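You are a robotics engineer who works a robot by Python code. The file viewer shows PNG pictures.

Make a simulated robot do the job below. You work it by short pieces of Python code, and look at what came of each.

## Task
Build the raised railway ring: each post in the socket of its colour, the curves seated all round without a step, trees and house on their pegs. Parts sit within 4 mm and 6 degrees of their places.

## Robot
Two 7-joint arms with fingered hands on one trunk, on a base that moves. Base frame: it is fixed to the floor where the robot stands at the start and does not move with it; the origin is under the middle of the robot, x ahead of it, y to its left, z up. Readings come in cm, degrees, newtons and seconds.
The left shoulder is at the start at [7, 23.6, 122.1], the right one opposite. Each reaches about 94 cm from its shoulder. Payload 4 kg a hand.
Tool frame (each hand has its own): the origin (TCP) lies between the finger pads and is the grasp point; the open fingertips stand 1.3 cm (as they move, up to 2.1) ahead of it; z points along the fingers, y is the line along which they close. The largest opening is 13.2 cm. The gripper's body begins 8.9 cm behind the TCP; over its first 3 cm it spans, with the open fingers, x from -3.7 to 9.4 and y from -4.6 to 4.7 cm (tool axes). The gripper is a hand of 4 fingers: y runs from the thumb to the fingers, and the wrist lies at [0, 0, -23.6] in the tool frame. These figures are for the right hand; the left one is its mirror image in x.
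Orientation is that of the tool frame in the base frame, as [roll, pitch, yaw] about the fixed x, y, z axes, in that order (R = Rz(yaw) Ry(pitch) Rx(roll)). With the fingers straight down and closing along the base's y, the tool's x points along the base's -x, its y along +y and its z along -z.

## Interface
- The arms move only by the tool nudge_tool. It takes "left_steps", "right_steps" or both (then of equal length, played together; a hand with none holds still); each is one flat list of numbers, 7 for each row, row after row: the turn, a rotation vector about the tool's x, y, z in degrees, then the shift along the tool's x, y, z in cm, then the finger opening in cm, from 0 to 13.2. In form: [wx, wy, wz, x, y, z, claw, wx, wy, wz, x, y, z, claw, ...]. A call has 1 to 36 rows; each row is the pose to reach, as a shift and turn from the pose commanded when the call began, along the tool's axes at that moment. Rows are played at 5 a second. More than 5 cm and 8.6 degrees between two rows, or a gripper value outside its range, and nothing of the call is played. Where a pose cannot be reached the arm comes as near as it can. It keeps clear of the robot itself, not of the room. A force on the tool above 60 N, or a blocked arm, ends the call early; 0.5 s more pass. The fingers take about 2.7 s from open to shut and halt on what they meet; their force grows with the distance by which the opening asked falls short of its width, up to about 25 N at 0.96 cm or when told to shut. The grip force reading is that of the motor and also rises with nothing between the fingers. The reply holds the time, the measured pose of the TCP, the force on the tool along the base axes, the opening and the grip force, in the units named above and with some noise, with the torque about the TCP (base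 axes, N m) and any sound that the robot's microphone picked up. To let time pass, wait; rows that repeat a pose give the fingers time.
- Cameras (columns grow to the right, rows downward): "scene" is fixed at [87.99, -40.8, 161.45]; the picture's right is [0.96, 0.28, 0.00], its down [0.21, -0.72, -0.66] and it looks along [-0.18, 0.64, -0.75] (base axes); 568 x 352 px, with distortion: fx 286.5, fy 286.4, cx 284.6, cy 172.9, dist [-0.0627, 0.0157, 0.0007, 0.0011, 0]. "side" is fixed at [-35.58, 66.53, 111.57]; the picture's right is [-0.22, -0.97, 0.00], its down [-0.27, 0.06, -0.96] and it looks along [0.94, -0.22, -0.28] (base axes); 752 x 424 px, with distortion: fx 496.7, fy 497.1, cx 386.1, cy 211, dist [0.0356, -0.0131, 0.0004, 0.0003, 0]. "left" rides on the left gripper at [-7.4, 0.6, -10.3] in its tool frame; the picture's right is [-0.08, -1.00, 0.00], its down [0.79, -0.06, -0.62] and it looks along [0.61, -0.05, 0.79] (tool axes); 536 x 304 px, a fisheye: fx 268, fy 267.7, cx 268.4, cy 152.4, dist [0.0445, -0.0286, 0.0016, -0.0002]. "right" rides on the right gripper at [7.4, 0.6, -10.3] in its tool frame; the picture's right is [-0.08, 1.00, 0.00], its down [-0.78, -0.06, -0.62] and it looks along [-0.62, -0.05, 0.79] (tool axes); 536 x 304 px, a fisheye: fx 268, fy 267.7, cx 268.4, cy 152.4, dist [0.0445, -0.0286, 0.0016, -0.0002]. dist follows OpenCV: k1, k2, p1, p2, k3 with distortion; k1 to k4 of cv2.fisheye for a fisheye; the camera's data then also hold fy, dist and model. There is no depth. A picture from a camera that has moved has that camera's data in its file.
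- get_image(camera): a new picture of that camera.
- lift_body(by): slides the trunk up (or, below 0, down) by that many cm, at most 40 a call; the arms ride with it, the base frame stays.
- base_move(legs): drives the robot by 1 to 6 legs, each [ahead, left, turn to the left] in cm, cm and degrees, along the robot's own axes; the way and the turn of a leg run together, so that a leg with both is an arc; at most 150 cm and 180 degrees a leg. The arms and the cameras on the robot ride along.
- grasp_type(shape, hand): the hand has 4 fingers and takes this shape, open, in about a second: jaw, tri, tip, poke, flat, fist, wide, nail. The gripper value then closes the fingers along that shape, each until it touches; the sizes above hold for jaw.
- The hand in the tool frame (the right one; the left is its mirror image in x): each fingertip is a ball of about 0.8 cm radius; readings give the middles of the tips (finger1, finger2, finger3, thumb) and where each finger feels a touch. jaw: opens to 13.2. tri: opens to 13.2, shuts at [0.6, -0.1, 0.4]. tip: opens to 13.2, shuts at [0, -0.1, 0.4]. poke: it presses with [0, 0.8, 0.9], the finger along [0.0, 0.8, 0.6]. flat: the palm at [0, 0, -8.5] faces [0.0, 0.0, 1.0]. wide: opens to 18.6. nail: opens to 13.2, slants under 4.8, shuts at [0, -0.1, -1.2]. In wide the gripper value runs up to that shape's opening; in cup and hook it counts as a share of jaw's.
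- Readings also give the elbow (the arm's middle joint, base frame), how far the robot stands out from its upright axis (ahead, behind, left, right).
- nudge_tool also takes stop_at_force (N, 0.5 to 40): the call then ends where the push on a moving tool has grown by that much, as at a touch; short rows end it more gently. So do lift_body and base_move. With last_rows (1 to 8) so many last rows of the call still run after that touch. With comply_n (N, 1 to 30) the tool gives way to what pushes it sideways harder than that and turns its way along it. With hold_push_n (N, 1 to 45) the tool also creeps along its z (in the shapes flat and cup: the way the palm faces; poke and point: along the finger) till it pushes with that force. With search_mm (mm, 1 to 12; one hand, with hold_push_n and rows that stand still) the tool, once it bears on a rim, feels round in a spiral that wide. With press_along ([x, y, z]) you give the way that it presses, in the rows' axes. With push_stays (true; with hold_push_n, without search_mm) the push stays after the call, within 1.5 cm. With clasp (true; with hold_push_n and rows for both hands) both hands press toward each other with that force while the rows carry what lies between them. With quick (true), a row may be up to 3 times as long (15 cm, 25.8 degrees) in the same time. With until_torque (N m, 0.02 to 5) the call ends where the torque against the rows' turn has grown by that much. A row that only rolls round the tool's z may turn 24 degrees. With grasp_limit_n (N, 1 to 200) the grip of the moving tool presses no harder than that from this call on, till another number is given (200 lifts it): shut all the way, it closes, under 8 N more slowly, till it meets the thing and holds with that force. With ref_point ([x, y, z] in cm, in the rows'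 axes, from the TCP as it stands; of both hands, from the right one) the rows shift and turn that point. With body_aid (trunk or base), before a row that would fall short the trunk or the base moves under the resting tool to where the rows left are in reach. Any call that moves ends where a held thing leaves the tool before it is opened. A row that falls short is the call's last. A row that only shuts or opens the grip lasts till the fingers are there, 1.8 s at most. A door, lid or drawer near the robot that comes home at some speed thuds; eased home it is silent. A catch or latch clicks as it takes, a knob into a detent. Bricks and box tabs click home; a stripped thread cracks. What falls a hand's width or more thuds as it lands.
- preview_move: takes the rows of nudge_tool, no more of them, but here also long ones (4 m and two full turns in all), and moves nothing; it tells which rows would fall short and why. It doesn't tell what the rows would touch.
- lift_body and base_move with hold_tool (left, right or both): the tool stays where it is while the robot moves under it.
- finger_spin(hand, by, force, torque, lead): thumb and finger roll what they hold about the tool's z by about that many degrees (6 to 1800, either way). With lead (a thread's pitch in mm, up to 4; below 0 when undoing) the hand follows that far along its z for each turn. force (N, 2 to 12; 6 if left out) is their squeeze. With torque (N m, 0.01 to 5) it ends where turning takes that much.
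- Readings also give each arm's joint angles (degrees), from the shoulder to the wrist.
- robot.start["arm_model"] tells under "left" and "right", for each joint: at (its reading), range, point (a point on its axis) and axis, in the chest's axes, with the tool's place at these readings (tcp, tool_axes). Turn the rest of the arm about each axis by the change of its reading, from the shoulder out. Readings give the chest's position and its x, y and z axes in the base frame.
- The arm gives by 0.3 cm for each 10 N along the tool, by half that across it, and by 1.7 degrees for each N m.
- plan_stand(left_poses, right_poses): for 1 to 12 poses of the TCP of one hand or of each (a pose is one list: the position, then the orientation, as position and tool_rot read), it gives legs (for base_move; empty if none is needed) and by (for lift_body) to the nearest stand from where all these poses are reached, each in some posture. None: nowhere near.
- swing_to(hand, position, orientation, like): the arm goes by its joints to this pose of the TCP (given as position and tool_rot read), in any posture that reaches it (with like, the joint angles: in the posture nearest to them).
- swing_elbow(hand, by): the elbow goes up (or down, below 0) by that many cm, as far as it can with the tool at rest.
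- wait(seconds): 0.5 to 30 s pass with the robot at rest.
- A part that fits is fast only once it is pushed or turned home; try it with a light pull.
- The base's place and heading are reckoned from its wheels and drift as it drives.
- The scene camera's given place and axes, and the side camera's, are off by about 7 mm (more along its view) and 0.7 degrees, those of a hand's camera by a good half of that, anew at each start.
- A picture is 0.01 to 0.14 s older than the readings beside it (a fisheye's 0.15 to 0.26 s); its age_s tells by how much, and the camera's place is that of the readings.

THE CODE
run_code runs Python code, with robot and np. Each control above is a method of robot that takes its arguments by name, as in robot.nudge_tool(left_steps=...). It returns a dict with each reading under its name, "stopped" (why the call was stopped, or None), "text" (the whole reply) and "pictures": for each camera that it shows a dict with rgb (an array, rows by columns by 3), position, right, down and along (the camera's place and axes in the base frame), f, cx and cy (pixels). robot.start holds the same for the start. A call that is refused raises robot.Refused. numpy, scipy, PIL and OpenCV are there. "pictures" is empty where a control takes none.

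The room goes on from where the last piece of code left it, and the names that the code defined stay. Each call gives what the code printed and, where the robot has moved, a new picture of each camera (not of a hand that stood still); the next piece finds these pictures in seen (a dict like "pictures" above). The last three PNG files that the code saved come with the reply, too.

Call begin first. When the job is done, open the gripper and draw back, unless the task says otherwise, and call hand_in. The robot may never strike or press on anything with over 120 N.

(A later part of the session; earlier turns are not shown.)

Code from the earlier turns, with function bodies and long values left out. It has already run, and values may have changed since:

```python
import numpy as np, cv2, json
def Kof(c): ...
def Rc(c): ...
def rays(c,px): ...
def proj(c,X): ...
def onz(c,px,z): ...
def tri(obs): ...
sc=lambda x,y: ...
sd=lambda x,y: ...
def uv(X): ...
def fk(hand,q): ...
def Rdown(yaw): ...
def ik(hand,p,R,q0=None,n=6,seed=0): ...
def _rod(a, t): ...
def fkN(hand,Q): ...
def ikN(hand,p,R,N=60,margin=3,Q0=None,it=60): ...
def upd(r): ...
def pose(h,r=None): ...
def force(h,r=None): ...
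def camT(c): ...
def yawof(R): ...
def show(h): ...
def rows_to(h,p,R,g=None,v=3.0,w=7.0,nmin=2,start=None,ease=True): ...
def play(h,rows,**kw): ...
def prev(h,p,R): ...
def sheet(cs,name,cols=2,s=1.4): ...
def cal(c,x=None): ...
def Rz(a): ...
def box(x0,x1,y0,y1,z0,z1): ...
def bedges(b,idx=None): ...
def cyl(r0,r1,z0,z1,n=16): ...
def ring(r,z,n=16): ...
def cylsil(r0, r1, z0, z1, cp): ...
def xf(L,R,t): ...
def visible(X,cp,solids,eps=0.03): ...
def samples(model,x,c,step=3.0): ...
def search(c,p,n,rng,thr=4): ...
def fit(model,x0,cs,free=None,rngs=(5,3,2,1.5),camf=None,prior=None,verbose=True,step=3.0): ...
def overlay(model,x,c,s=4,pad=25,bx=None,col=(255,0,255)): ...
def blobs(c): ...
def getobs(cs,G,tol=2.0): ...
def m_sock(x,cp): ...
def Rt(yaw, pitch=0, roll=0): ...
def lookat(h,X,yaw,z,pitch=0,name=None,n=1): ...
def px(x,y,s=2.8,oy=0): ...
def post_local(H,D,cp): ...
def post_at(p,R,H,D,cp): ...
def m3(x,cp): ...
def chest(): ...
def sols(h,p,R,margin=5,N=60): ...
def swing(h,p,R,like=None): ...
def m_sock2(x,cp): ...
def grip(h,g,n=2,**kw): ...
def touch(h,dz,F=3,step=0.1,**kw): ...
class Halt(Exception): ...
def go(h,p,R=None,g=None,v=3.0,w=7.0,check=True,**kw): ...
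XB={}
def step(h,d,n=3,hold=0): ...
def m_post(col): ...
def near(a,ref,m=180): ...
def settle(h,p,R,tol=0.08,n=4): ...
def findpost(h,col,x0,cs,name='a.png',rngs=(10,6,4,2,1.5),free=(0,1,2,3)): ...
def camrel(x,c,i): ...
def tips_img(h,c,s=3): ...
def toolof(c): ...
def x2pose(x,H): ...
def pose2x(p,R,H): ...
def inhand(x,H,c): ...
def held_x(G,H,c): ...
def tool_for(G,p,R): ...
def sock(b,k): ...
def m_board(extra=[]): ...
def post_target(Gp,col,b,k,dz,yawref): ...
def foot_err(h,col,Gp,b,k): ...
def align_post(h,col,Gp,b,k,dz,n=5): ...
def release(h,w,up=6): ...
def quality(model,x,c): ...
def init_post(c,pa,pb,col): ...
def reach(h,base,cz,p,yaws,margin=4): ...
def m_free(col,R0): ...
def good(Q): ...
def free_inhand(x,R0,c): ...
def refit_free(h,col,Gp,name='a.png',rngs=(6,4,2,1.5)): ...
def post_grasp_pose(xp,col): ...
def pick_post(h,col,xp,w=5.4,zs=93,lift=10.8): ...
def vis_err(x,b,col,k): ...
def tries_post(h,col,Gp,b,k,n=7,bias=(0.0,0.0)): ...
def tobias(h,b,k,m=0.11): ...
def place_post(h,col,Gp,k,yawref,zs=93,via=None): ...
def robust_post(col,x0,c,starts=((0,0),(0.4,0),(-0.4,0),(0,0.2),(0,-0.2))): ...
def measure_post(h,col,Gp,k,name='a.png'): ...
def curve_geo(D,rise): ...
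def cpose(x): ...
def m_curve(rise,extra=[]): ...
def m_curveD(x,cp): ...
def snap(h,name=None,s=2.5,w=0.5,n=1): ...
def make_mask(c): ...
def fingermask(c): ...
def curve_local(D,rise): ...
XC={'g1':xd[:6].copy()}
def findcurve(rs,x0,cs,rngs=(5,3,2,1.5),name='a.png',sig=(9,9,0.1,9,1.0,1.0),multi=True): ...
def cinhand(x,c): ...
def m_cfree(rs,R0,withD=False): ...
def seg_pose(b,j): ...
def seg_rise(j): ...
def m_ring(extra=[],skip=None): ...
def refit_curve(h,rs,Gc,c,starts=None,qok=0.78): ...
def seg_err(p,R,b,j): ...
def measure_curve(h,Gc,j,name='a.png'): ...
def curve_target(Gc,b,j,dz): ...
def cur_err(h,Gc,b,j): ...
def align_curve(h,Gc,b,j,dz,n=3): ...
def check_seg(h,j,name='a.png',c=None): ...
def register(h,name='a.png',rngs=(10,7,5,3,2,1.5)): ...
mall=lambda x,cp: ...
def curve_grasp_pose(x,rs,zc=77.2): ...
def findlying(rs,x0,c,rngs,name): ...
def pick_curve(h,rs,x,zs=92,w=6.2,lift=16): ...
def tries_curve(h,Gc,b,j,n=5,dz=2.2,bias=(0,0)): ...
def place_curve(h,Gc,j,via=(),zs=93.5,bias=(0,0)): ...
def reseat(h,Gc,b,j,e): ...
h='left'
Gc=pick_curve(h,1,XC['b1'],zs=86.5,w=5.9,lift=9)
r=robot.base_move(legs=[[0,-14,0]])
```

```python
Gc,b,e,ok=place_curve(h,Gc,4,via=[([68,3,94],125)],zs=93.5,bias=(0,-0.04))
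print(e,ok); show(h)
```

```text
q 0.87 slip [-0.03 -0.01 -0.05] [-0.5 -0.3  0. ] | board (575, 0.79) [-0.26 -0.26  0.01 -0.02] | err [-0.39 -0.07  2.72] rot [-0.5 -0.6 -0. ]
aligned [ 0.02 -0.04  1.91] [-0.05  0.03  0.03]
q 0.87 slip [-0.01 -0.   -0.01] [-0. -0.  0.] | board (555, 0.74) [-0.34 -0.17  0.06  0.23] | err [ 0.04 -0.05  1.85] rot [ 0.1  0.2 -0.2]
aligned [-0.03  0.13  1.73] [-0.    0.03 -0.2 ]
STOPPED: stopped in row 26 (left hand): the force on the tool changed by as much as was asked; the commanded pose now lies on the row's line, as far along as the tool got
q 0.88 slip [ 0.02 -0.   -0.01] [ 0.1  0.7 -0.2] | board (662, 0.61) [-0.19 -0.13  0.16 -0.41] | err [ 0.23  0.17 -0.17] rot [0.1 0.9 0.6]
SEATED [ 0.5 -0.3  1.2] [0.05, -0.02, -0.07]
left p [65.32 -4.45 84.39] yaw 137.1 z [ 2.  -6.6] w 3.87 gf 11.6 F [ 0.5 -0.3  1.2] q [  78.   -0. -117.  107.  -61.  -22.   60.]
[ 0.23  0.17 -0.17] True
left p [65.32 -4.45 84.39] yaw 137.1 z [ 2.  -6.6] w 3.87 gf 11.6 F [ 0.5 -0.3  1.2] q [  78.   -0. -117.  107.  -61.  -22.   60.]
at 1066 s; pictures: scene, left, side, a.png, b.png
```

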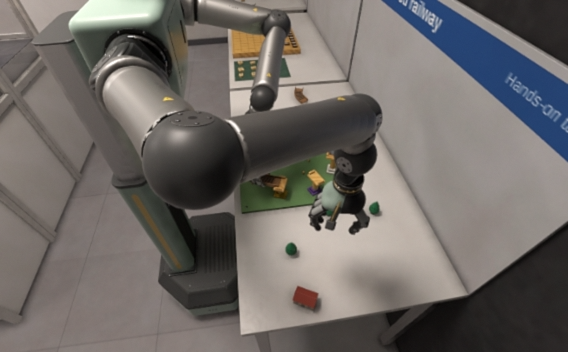

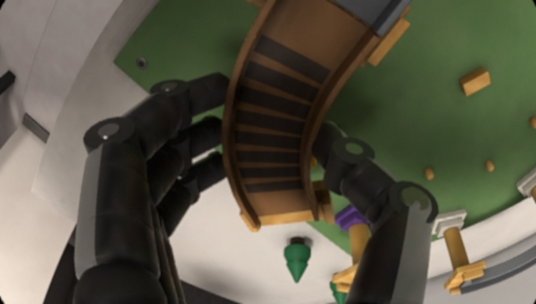

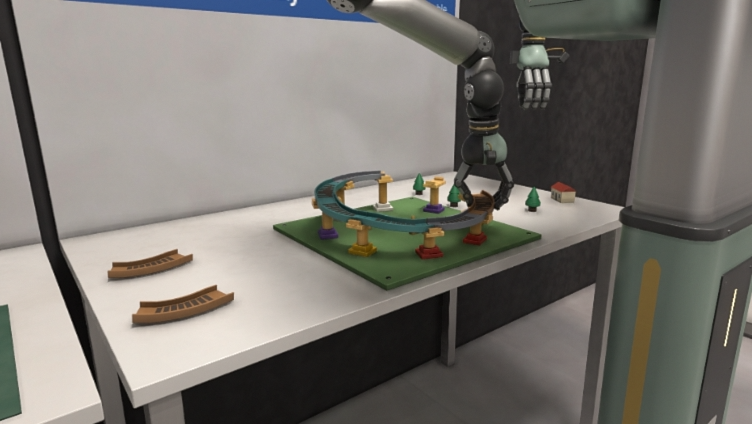

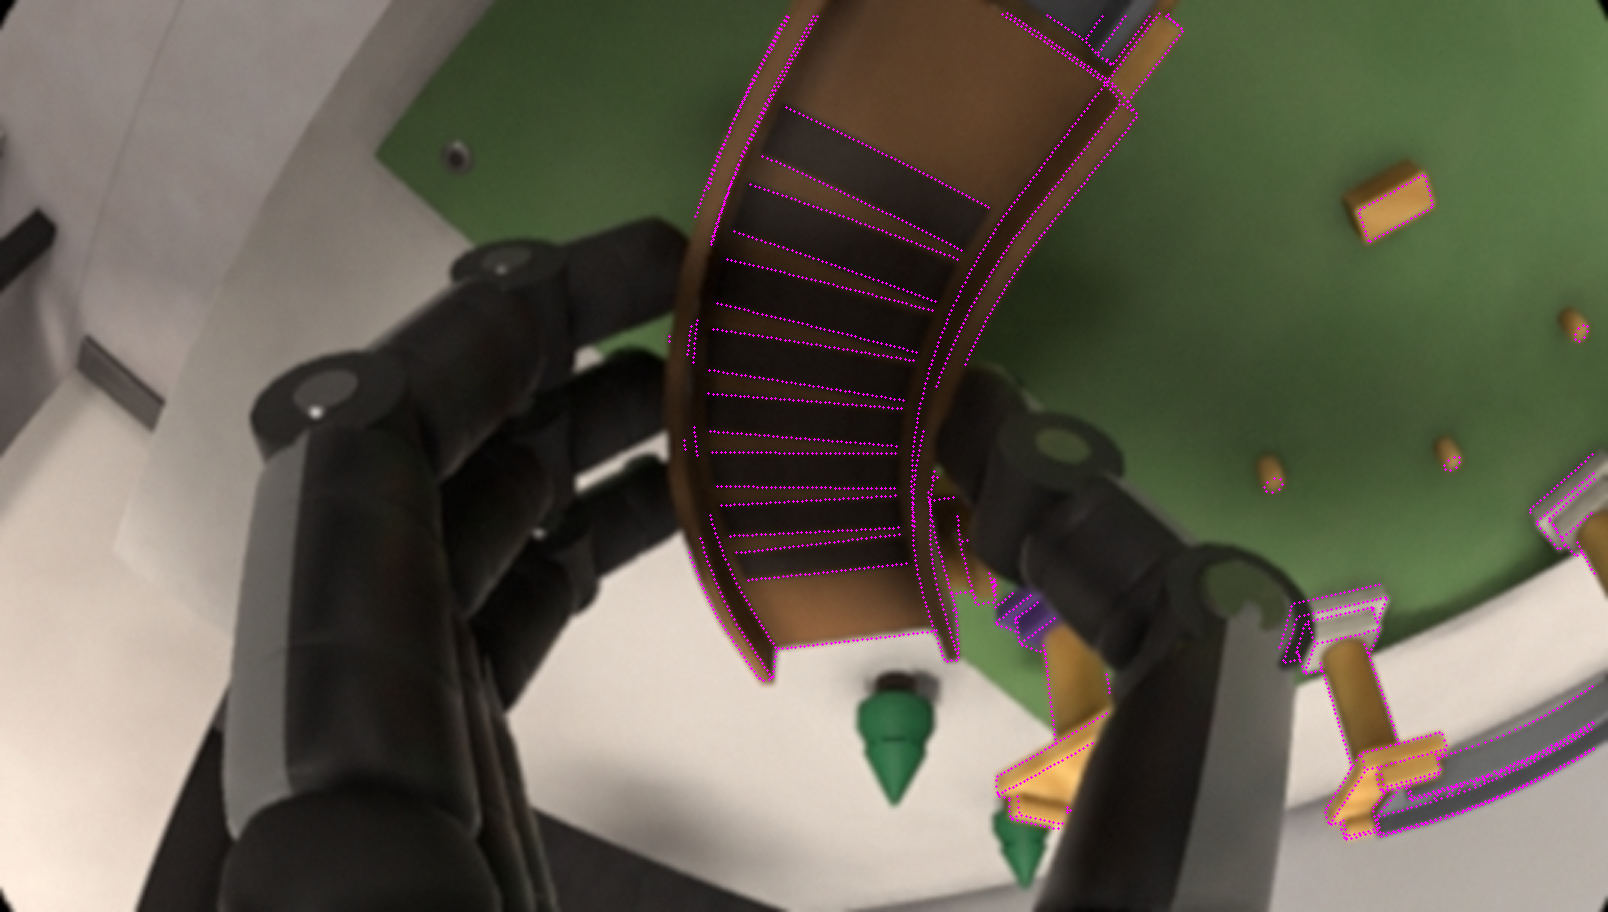

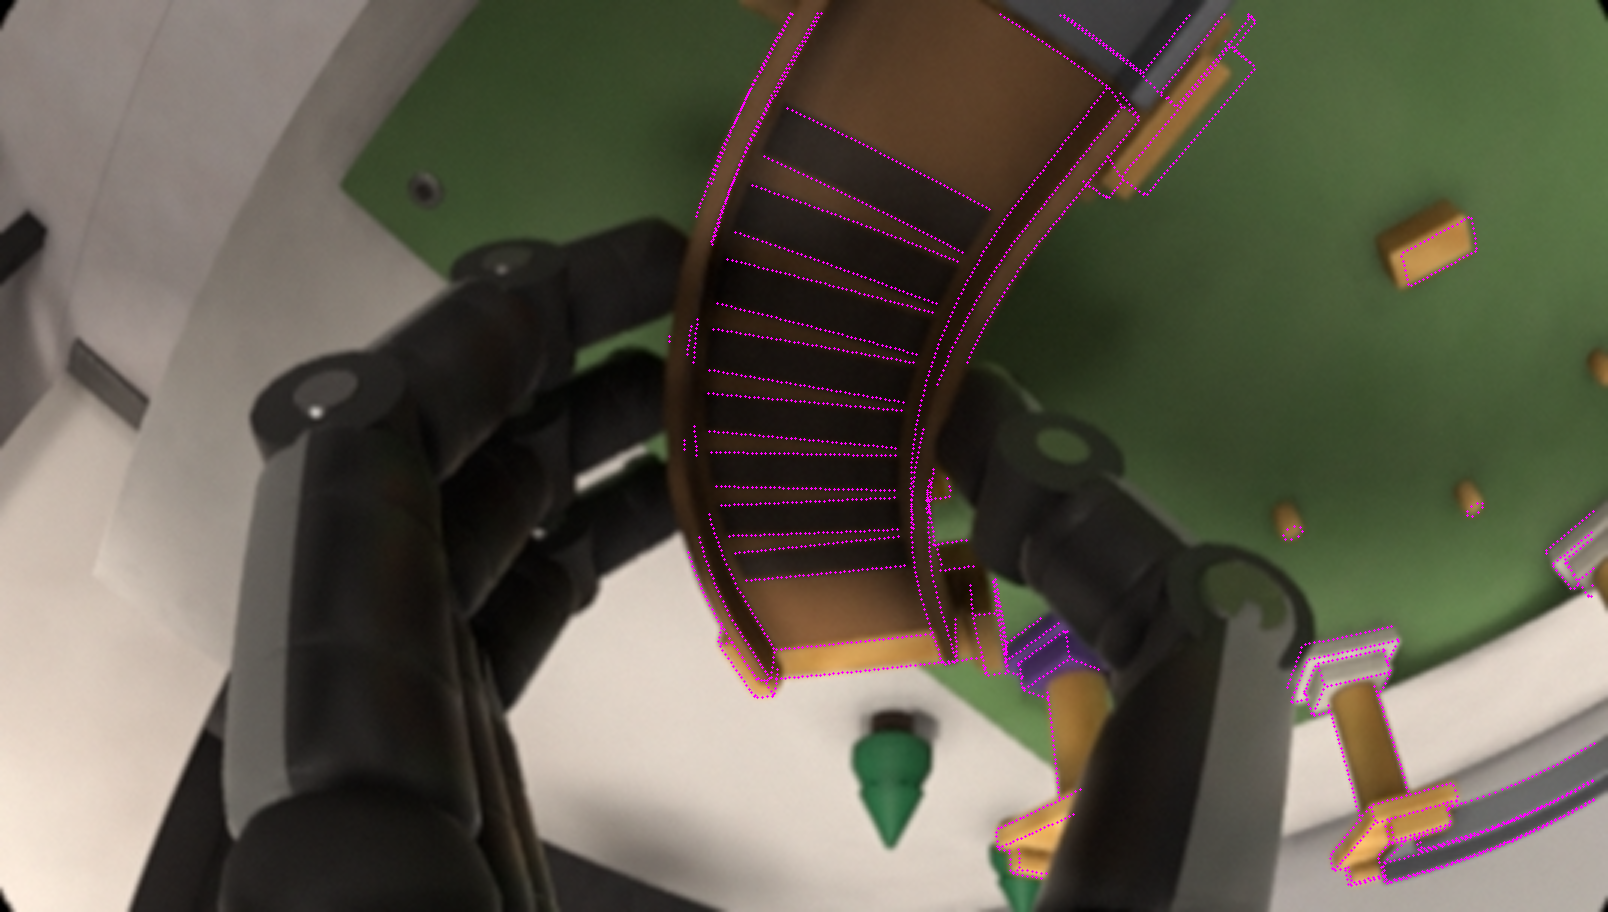

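```python
import types
XB0={k:v.copy() for k,v in XB.items()}   # values at the left stand
for k in XB: XB[k][:2]+=[-0.30,-0.2]
out=measure_curve(h,Gc,4,'a.png'); print(len(out))
```

```text
q 0.88 slip [-0.  0. -0.] [-0. -0.  0.] | board (666, 0.65) [-0.05 -0.07  0.16  0.31] | err [ 0.01 -0.04 -0.16] rot [ 0.1  0.9 -0.1]
4
at 1066 s; pictures: scene, side, a.png
```

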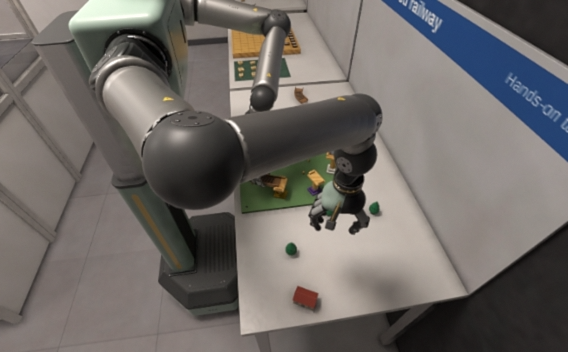

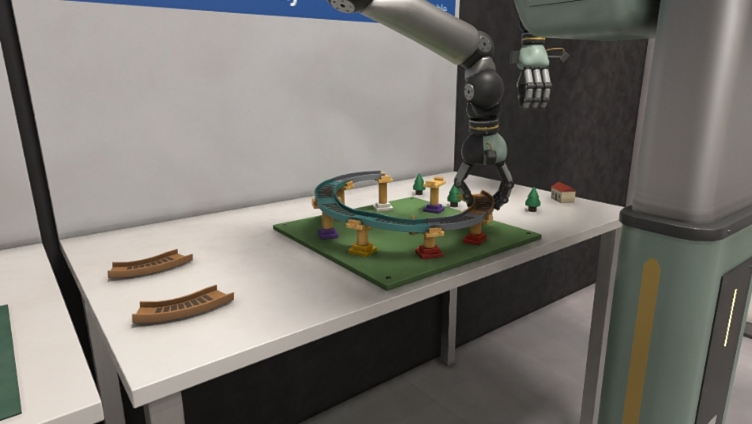

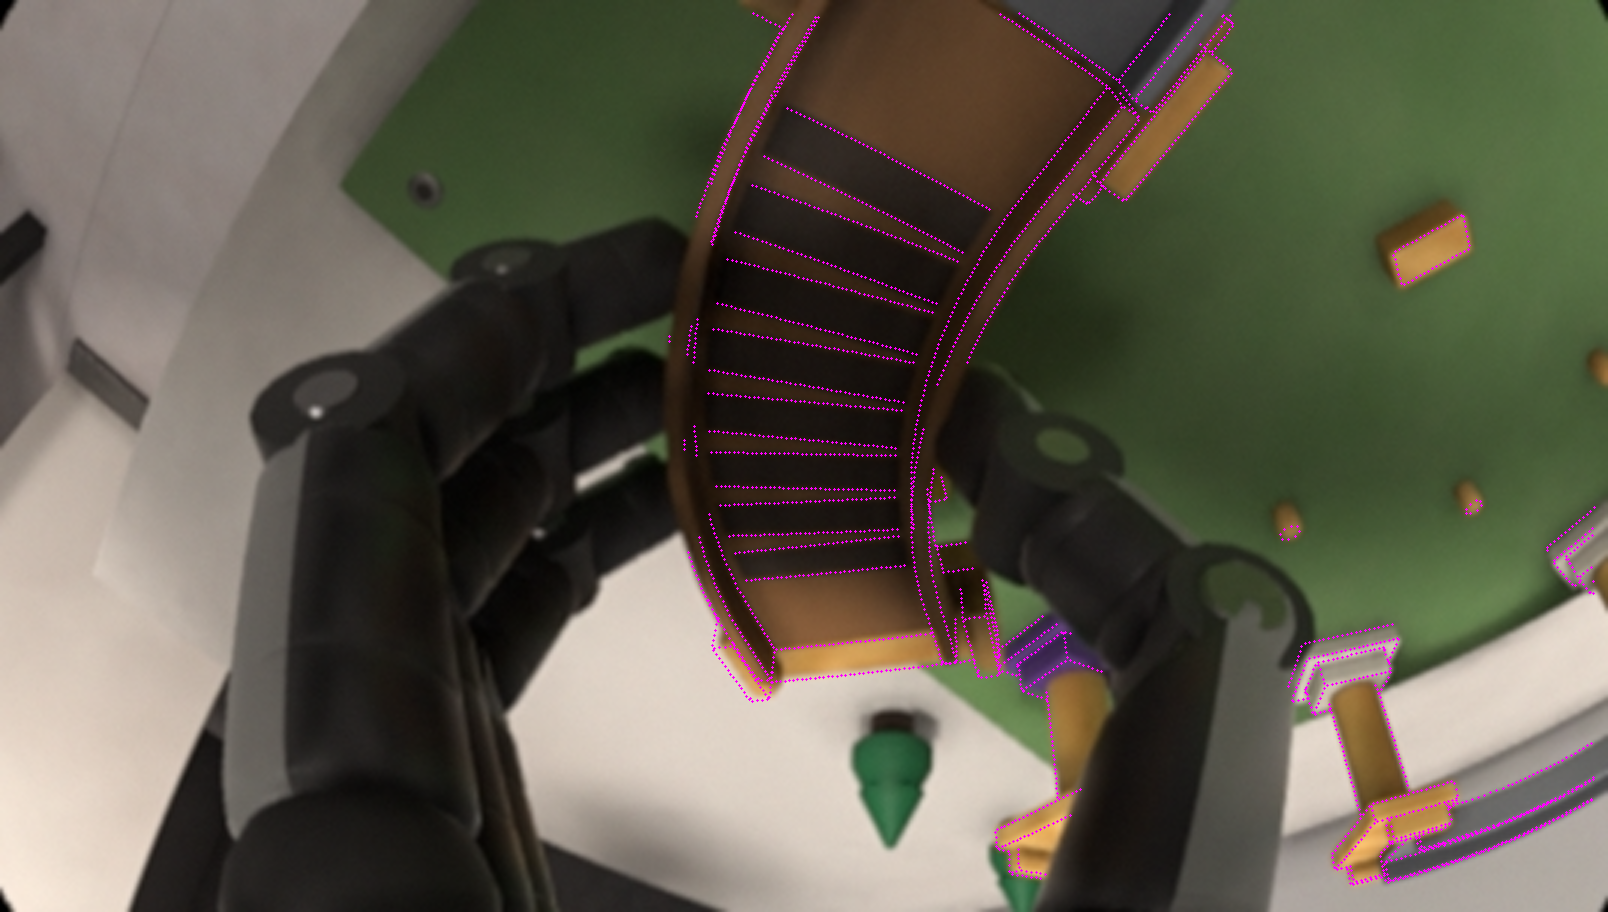

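```python
release(h,6.2,5); check_seg(h,4,'a.png'); go(h,pose(h)[0]+[0,0,5]); show(h)
```

```text
seg 4 (590, 0.92) err [ 0.08  0.05 -0.21] rot [0.3 2.1 0. ] board [-0.07  0.03  0.11 -0.02]
left p [65.29 -4.25 94.29] yaw 137.2 z [ 1.9 -6.6] w 6.11 gf 0.1 F [-0.2  1.   0.9] q [  88.    1. -107.  117.  -70.  -14.   69.]
at 1072 s; pictures: scene, left, side, a.png
```

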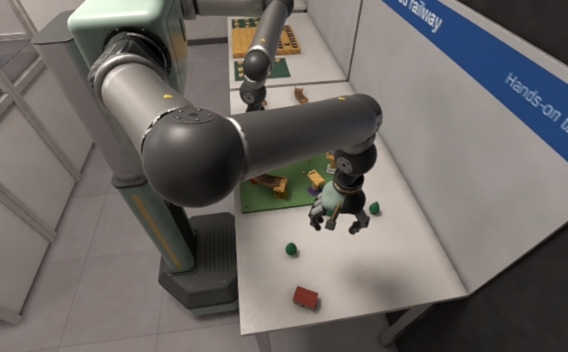

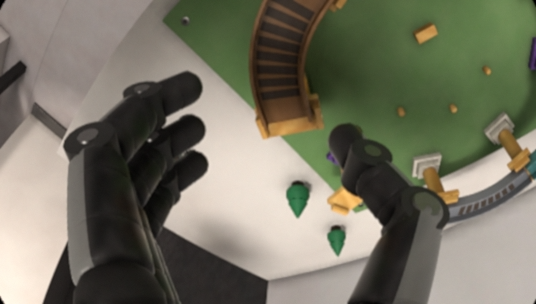

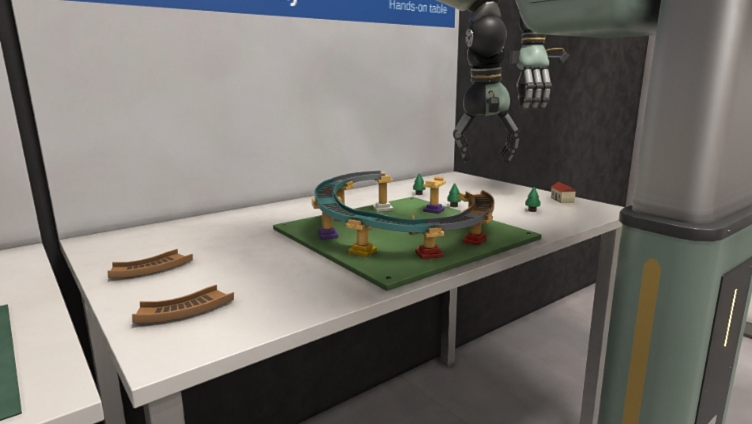

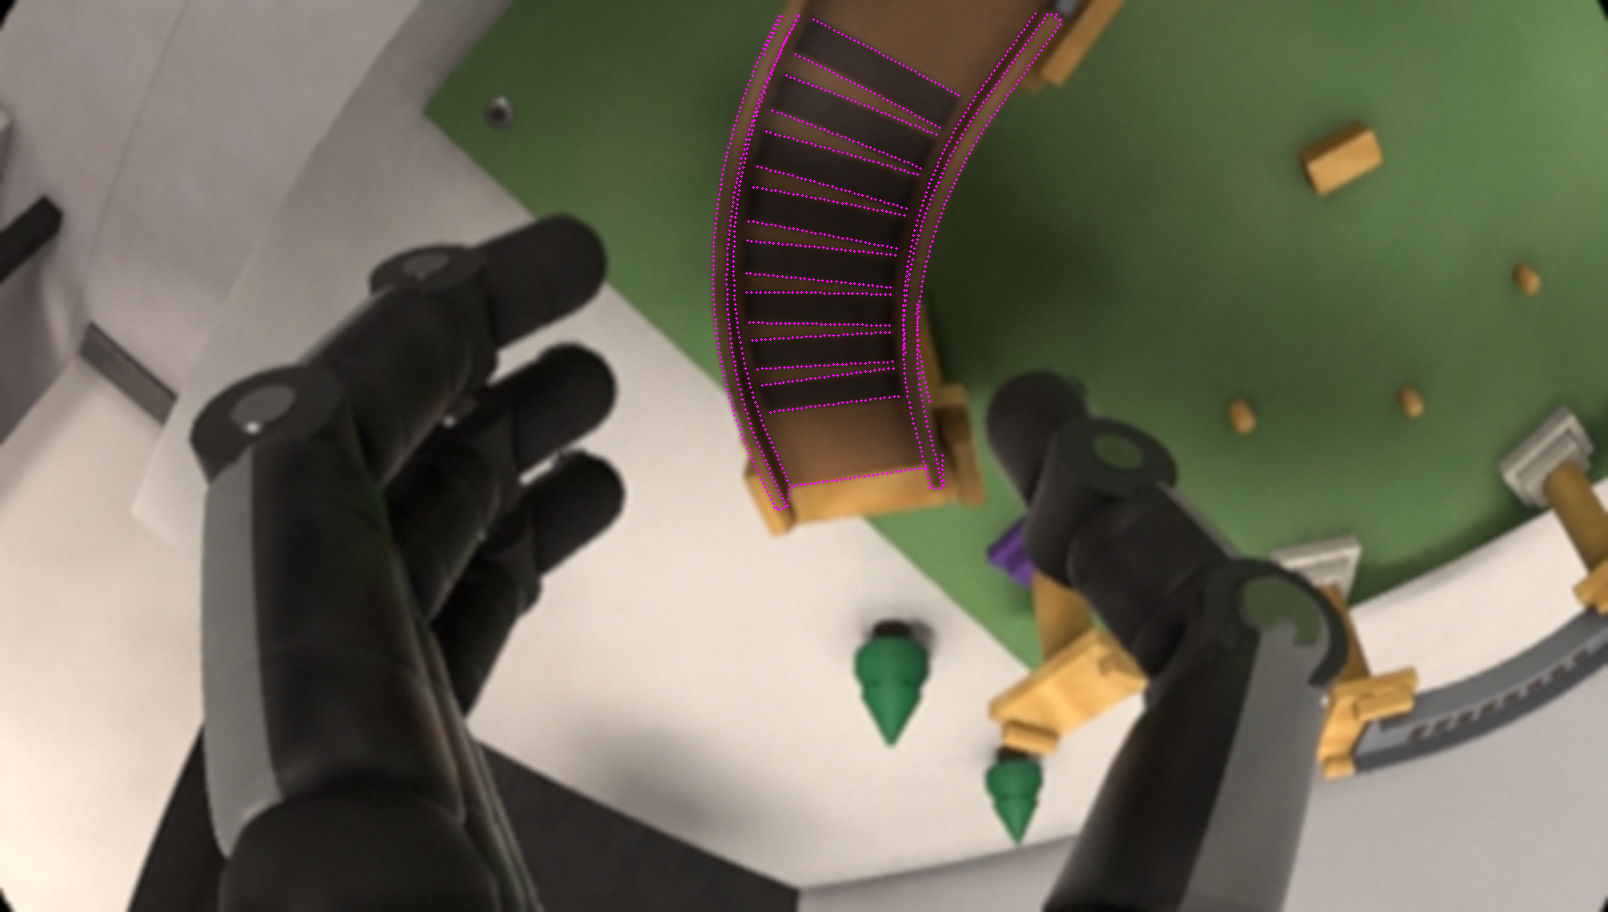

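```python
go(h,[72,12,95],100)
r=robot.base_move(legs=[[0,14,0]]); upd(r); show(h)
go(h,[72,44,93],88); go(h,[70,55,89],87); show(h)
Gc=pick_curve(h,1,XC['b2'],zs=87.5,w=6.2,lift=10)
print(Gc); show(h)
```

```text
left p [71.74 25.82 94.97] yaw 99.9 z [ 0.1 -0.5] w 6.11 gf 0.1 F [ 0.   1.  -0.4] q [  96.   24. -114.  122.  -68.   -7.   13.]
left p [70.1  55.37 89.  ] yaw 86.7 z [0.  0.1] w 6.11 gf 0.0 F [ 0.6 -0.4 -0.2] q [  92.   72. -122.  116.  -62.  -13.  -54.]
lying q 0.78 [ 68.92  58.28  76.11 175.1   -6.     2.8 ]
lying q 0.86 [ 68.77  58.29  76.38 176.85  -6.     2.8 ]
left p [68.09 58.31 77.61] yaw 86.4 z [0.2 0.3] w 3.86 gf 12.4 F [-0.4  0.3  0.6] q [  74.   68. -123.  103.  -43.  -16.  -65.]
[[-2.16, 1.98, 0.58], [0.07, 2.23, 0.47], [2.14, 1.91, 0.52], [-0.02, -2.2, 0.32]]
in hand q 0.92 [-0.2  -0.77  1.31] [-0.09 -0.51  1.26] [ 0.97  1.97 -0.1 ]
(array([-0.09, -0.51,  1.26]), array([[ 0.  ,  1.  ,  0.08],
       [ 1.  , -0.01,  0.08],
       [ 0.08,  0.08, -0.99]]))
left p [68.08 58.33 87.62] yaw 86.4 z [0.2 0.3] w 3.88 gf 11.7 F [0.3 0.2 0.2] q [  84.   78. -117.  116.  -61.  -15.  -61.]
at 1093 s; pictures: scene, right, left, side, a.png, b.png
```

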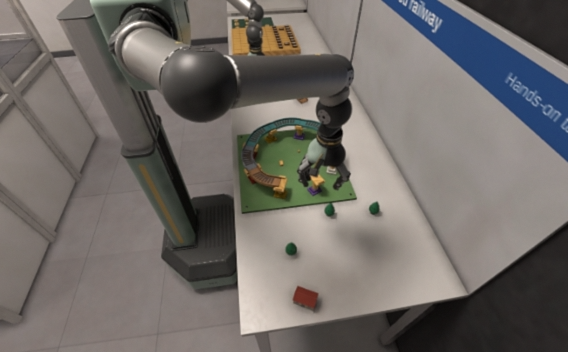

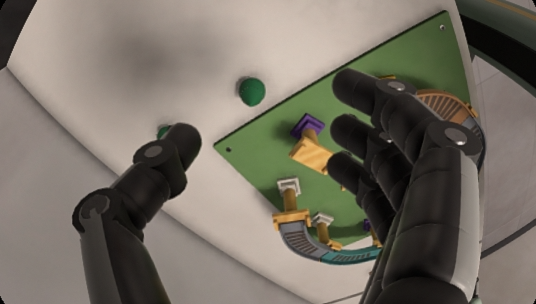

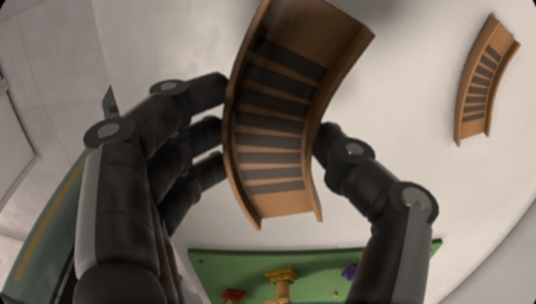

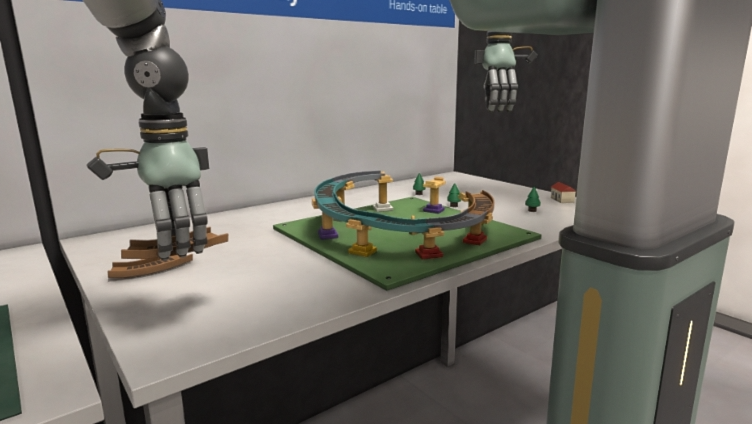

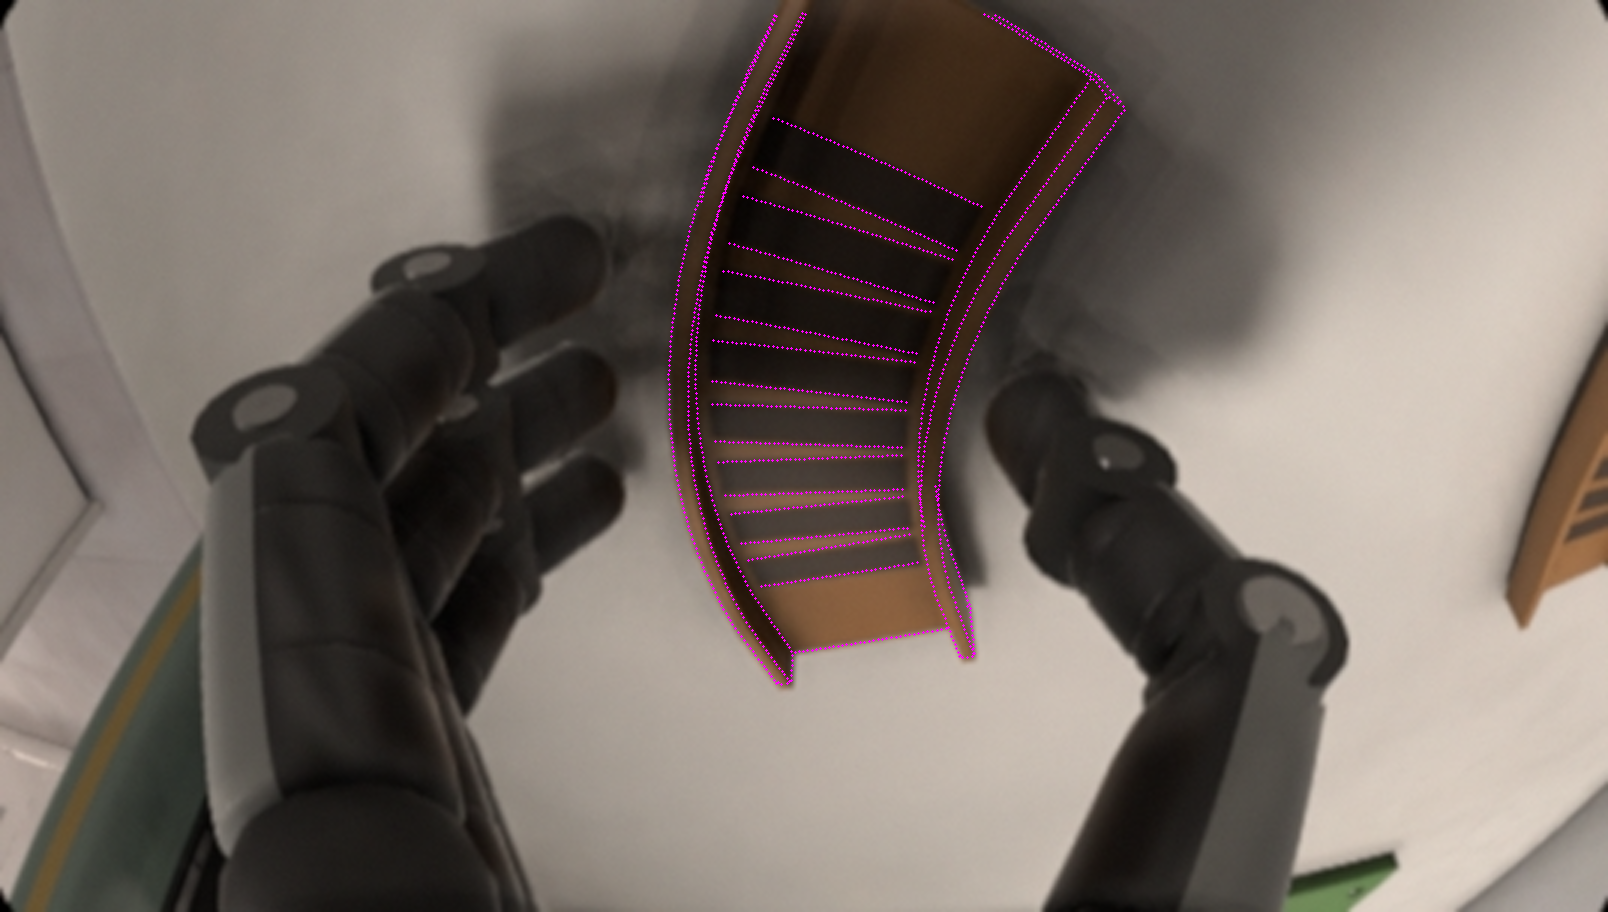

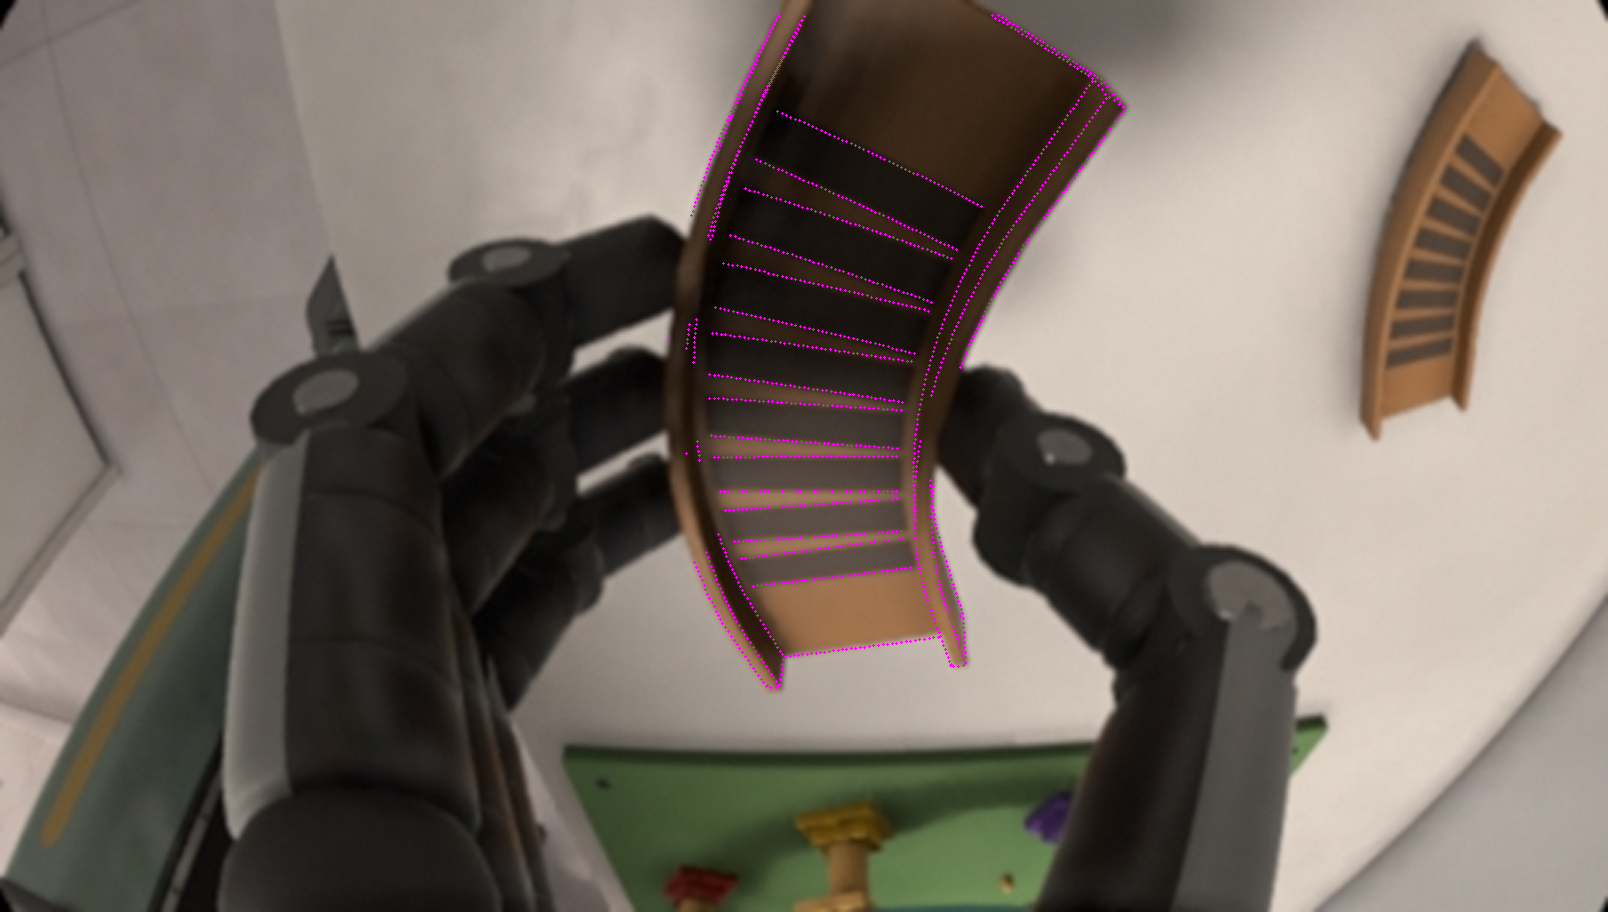

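```python
go(h,[70,48,90],88); go(h,[73,36,94.5],90); go(h,[74,26,95],110); show(h)
r=robot.base_move(legs=[[0,-14,0]]); upd(r); show(h)
go(h,[76,3,94.5],150); 
pt,Rt_=curve_target(Gc,XB[h],5,5.0); print(pt,yawof(Rt_))
go(h,pt+[0,0,2],Rt_); go(h,pt,Rt_); show(h)
out=measure_curve(h,Gc,5,'a.png'); print([np.shape(o) if not isinstance(o,tuple) else 'G' for o in out])
```

```text
left p [73.86 25.86 95.03] yaw 110.0 z [0.  0.2] w 3.85 gf 12.1 F [ 0.3  0.5 -0.9] q [  90.   25. -110.  116.  -72.   -9.   18.]
left p [74.3  11.68 95.05] yaw 110.0 z [-0.1  0.2] w 3.85 gf 12.0 F [-0.8 -0.8 -1.1] q [  90.   25. -110.  116.  -72.   -8.   18.]
[77.55 -9.25 90.46] -179.76275237254796
left p [77.6  -9.04 90.43] yaw -179.8 z [ 4.4 -4.4] w 3.85 gf 12.3 F [ 0.3 -0.8 -0.9] q [  82.   -5. -107.   85.  -69.  -11.   89.]
q 0.91 slip [-0.02 -0.03 -0.03] [-0.6 -0.4 -0.1] | board (581, 0.74) [-0.02  0.1   0.1   0.2 ] | err [-0.06 -0.11  4.91] rot [-0.8 -0.3 -0.4]
['G', (4,), (3,), (3,)]
at 1106 s; pictures: scene, right, left, side, a.png
```

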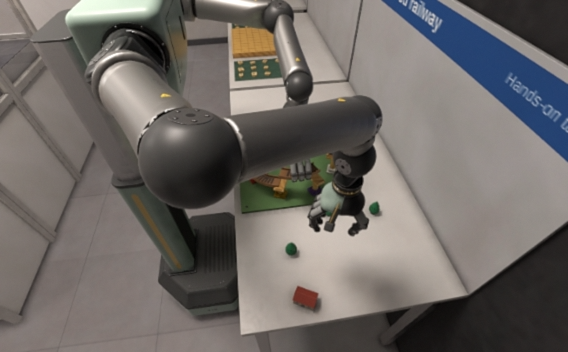

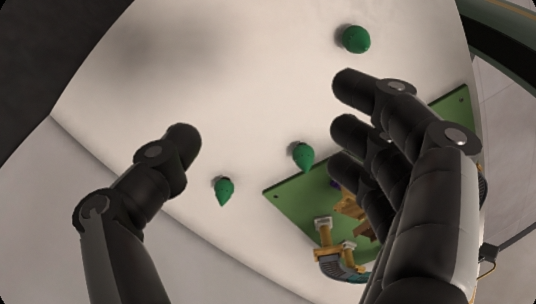

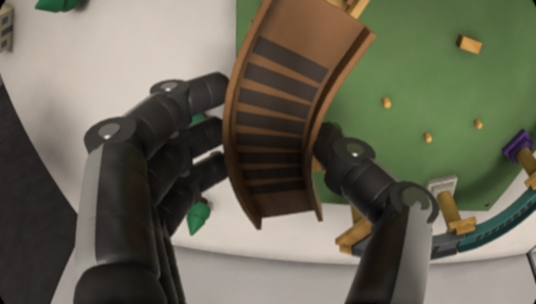

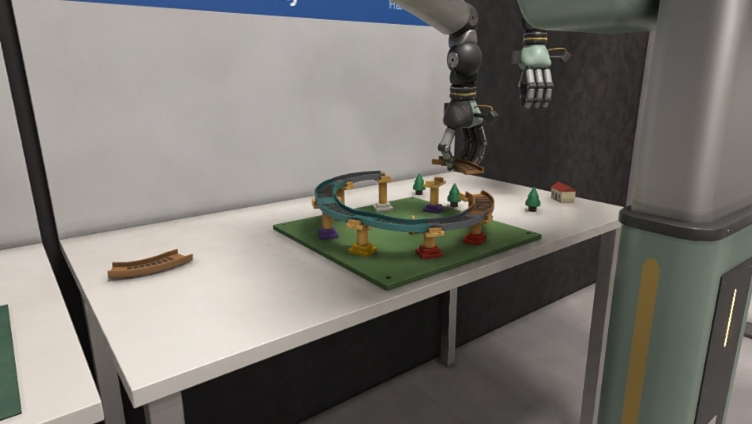

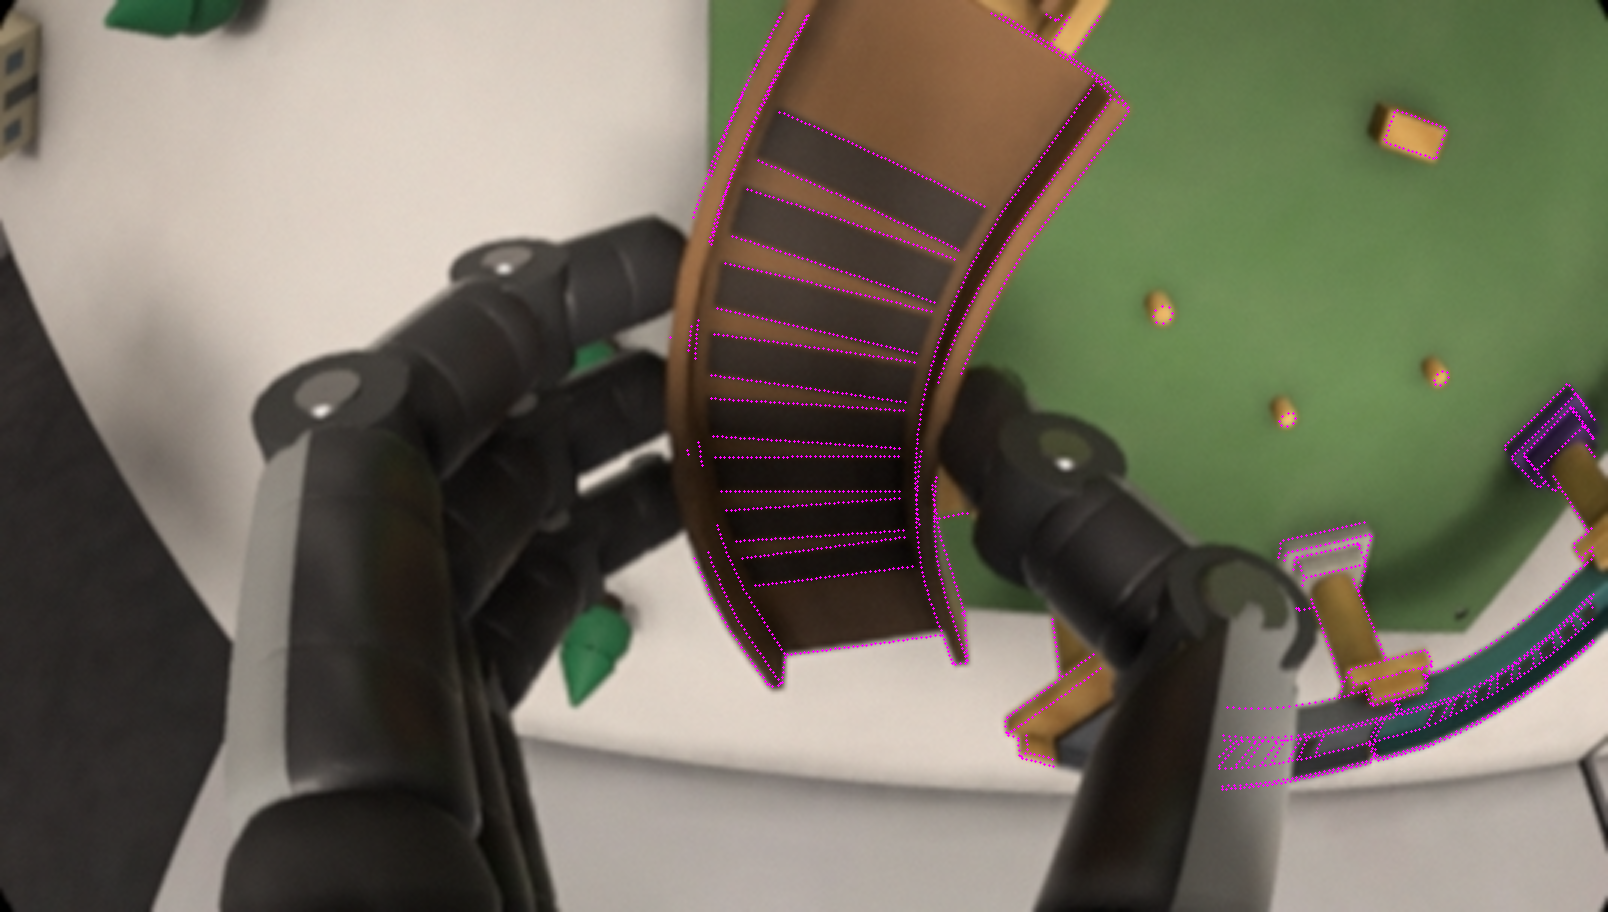

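```python
Gc=out[0]
Gc,b,e,ok=place_curve(h,Gc,5,via=[],zs=90.5,bias=(0,-0.04))
print(e,ok); show(h)
```

```text
q 0.91 slip [-0. -0. -0.] [0.  0.1 0. ] | board (531, 0.68) [ 0.08  0.04 -0.09  0.32] | err [ 0.09 -0.2   2.47] rot [-0.1  0.3 -0.1]
aligned [0.06 0.11 1.91] [-0.01  0.11 -0.09]
q 0.91 slip [ 0. -0.  0.] [0. 0. 0.] | board (538, 0.69) [ 0.05 -0.03 -0.04  0.17] | err [0.1  0.14 1.83] rot [-0.1  0.3  0.1]
aligned [0.04 0.   1.78] [-0.    0.12  0.06]
STOPPED: stopped in row 28 (left hand): the force on the tool changed by as much as was asked; the commanded pose now lies on the row's line, as far along as the tool got
q 0.87 slip [ 0.   -0.05  0.  ] [-0.  -0.6 -0.3] | board (640, 0.7) [-0.01 -0.03  0.07  0.34] | err [ 0.02 -0.06 -0.06] rot [ 0.4 -0.8 -0.3]
SEATED [-0.   0.2  0.5] [0.07, 0.03, 0.01]
left p [77.67 -9.34 85.39] yaw -179.6 z [ 5.5 -4.2] w 3.86 gf 11.9 F [-0.   0.2  0.5] q [  77.   -7. -111.   80.  -64.  -15.   86.]
[ 0.02 -0.06 -0.06] True
left p [77.67 -9.34 85.39] yaw -179.6 z [ 5.5 -4.2] w 3.86 gf 11.9 F [-0.   0.2  0.5] q [  77.   -7. -111.   80.  -64.  -15.   86.]
at 1117 s; pictures: scene, left, side, a.png, b.png
```

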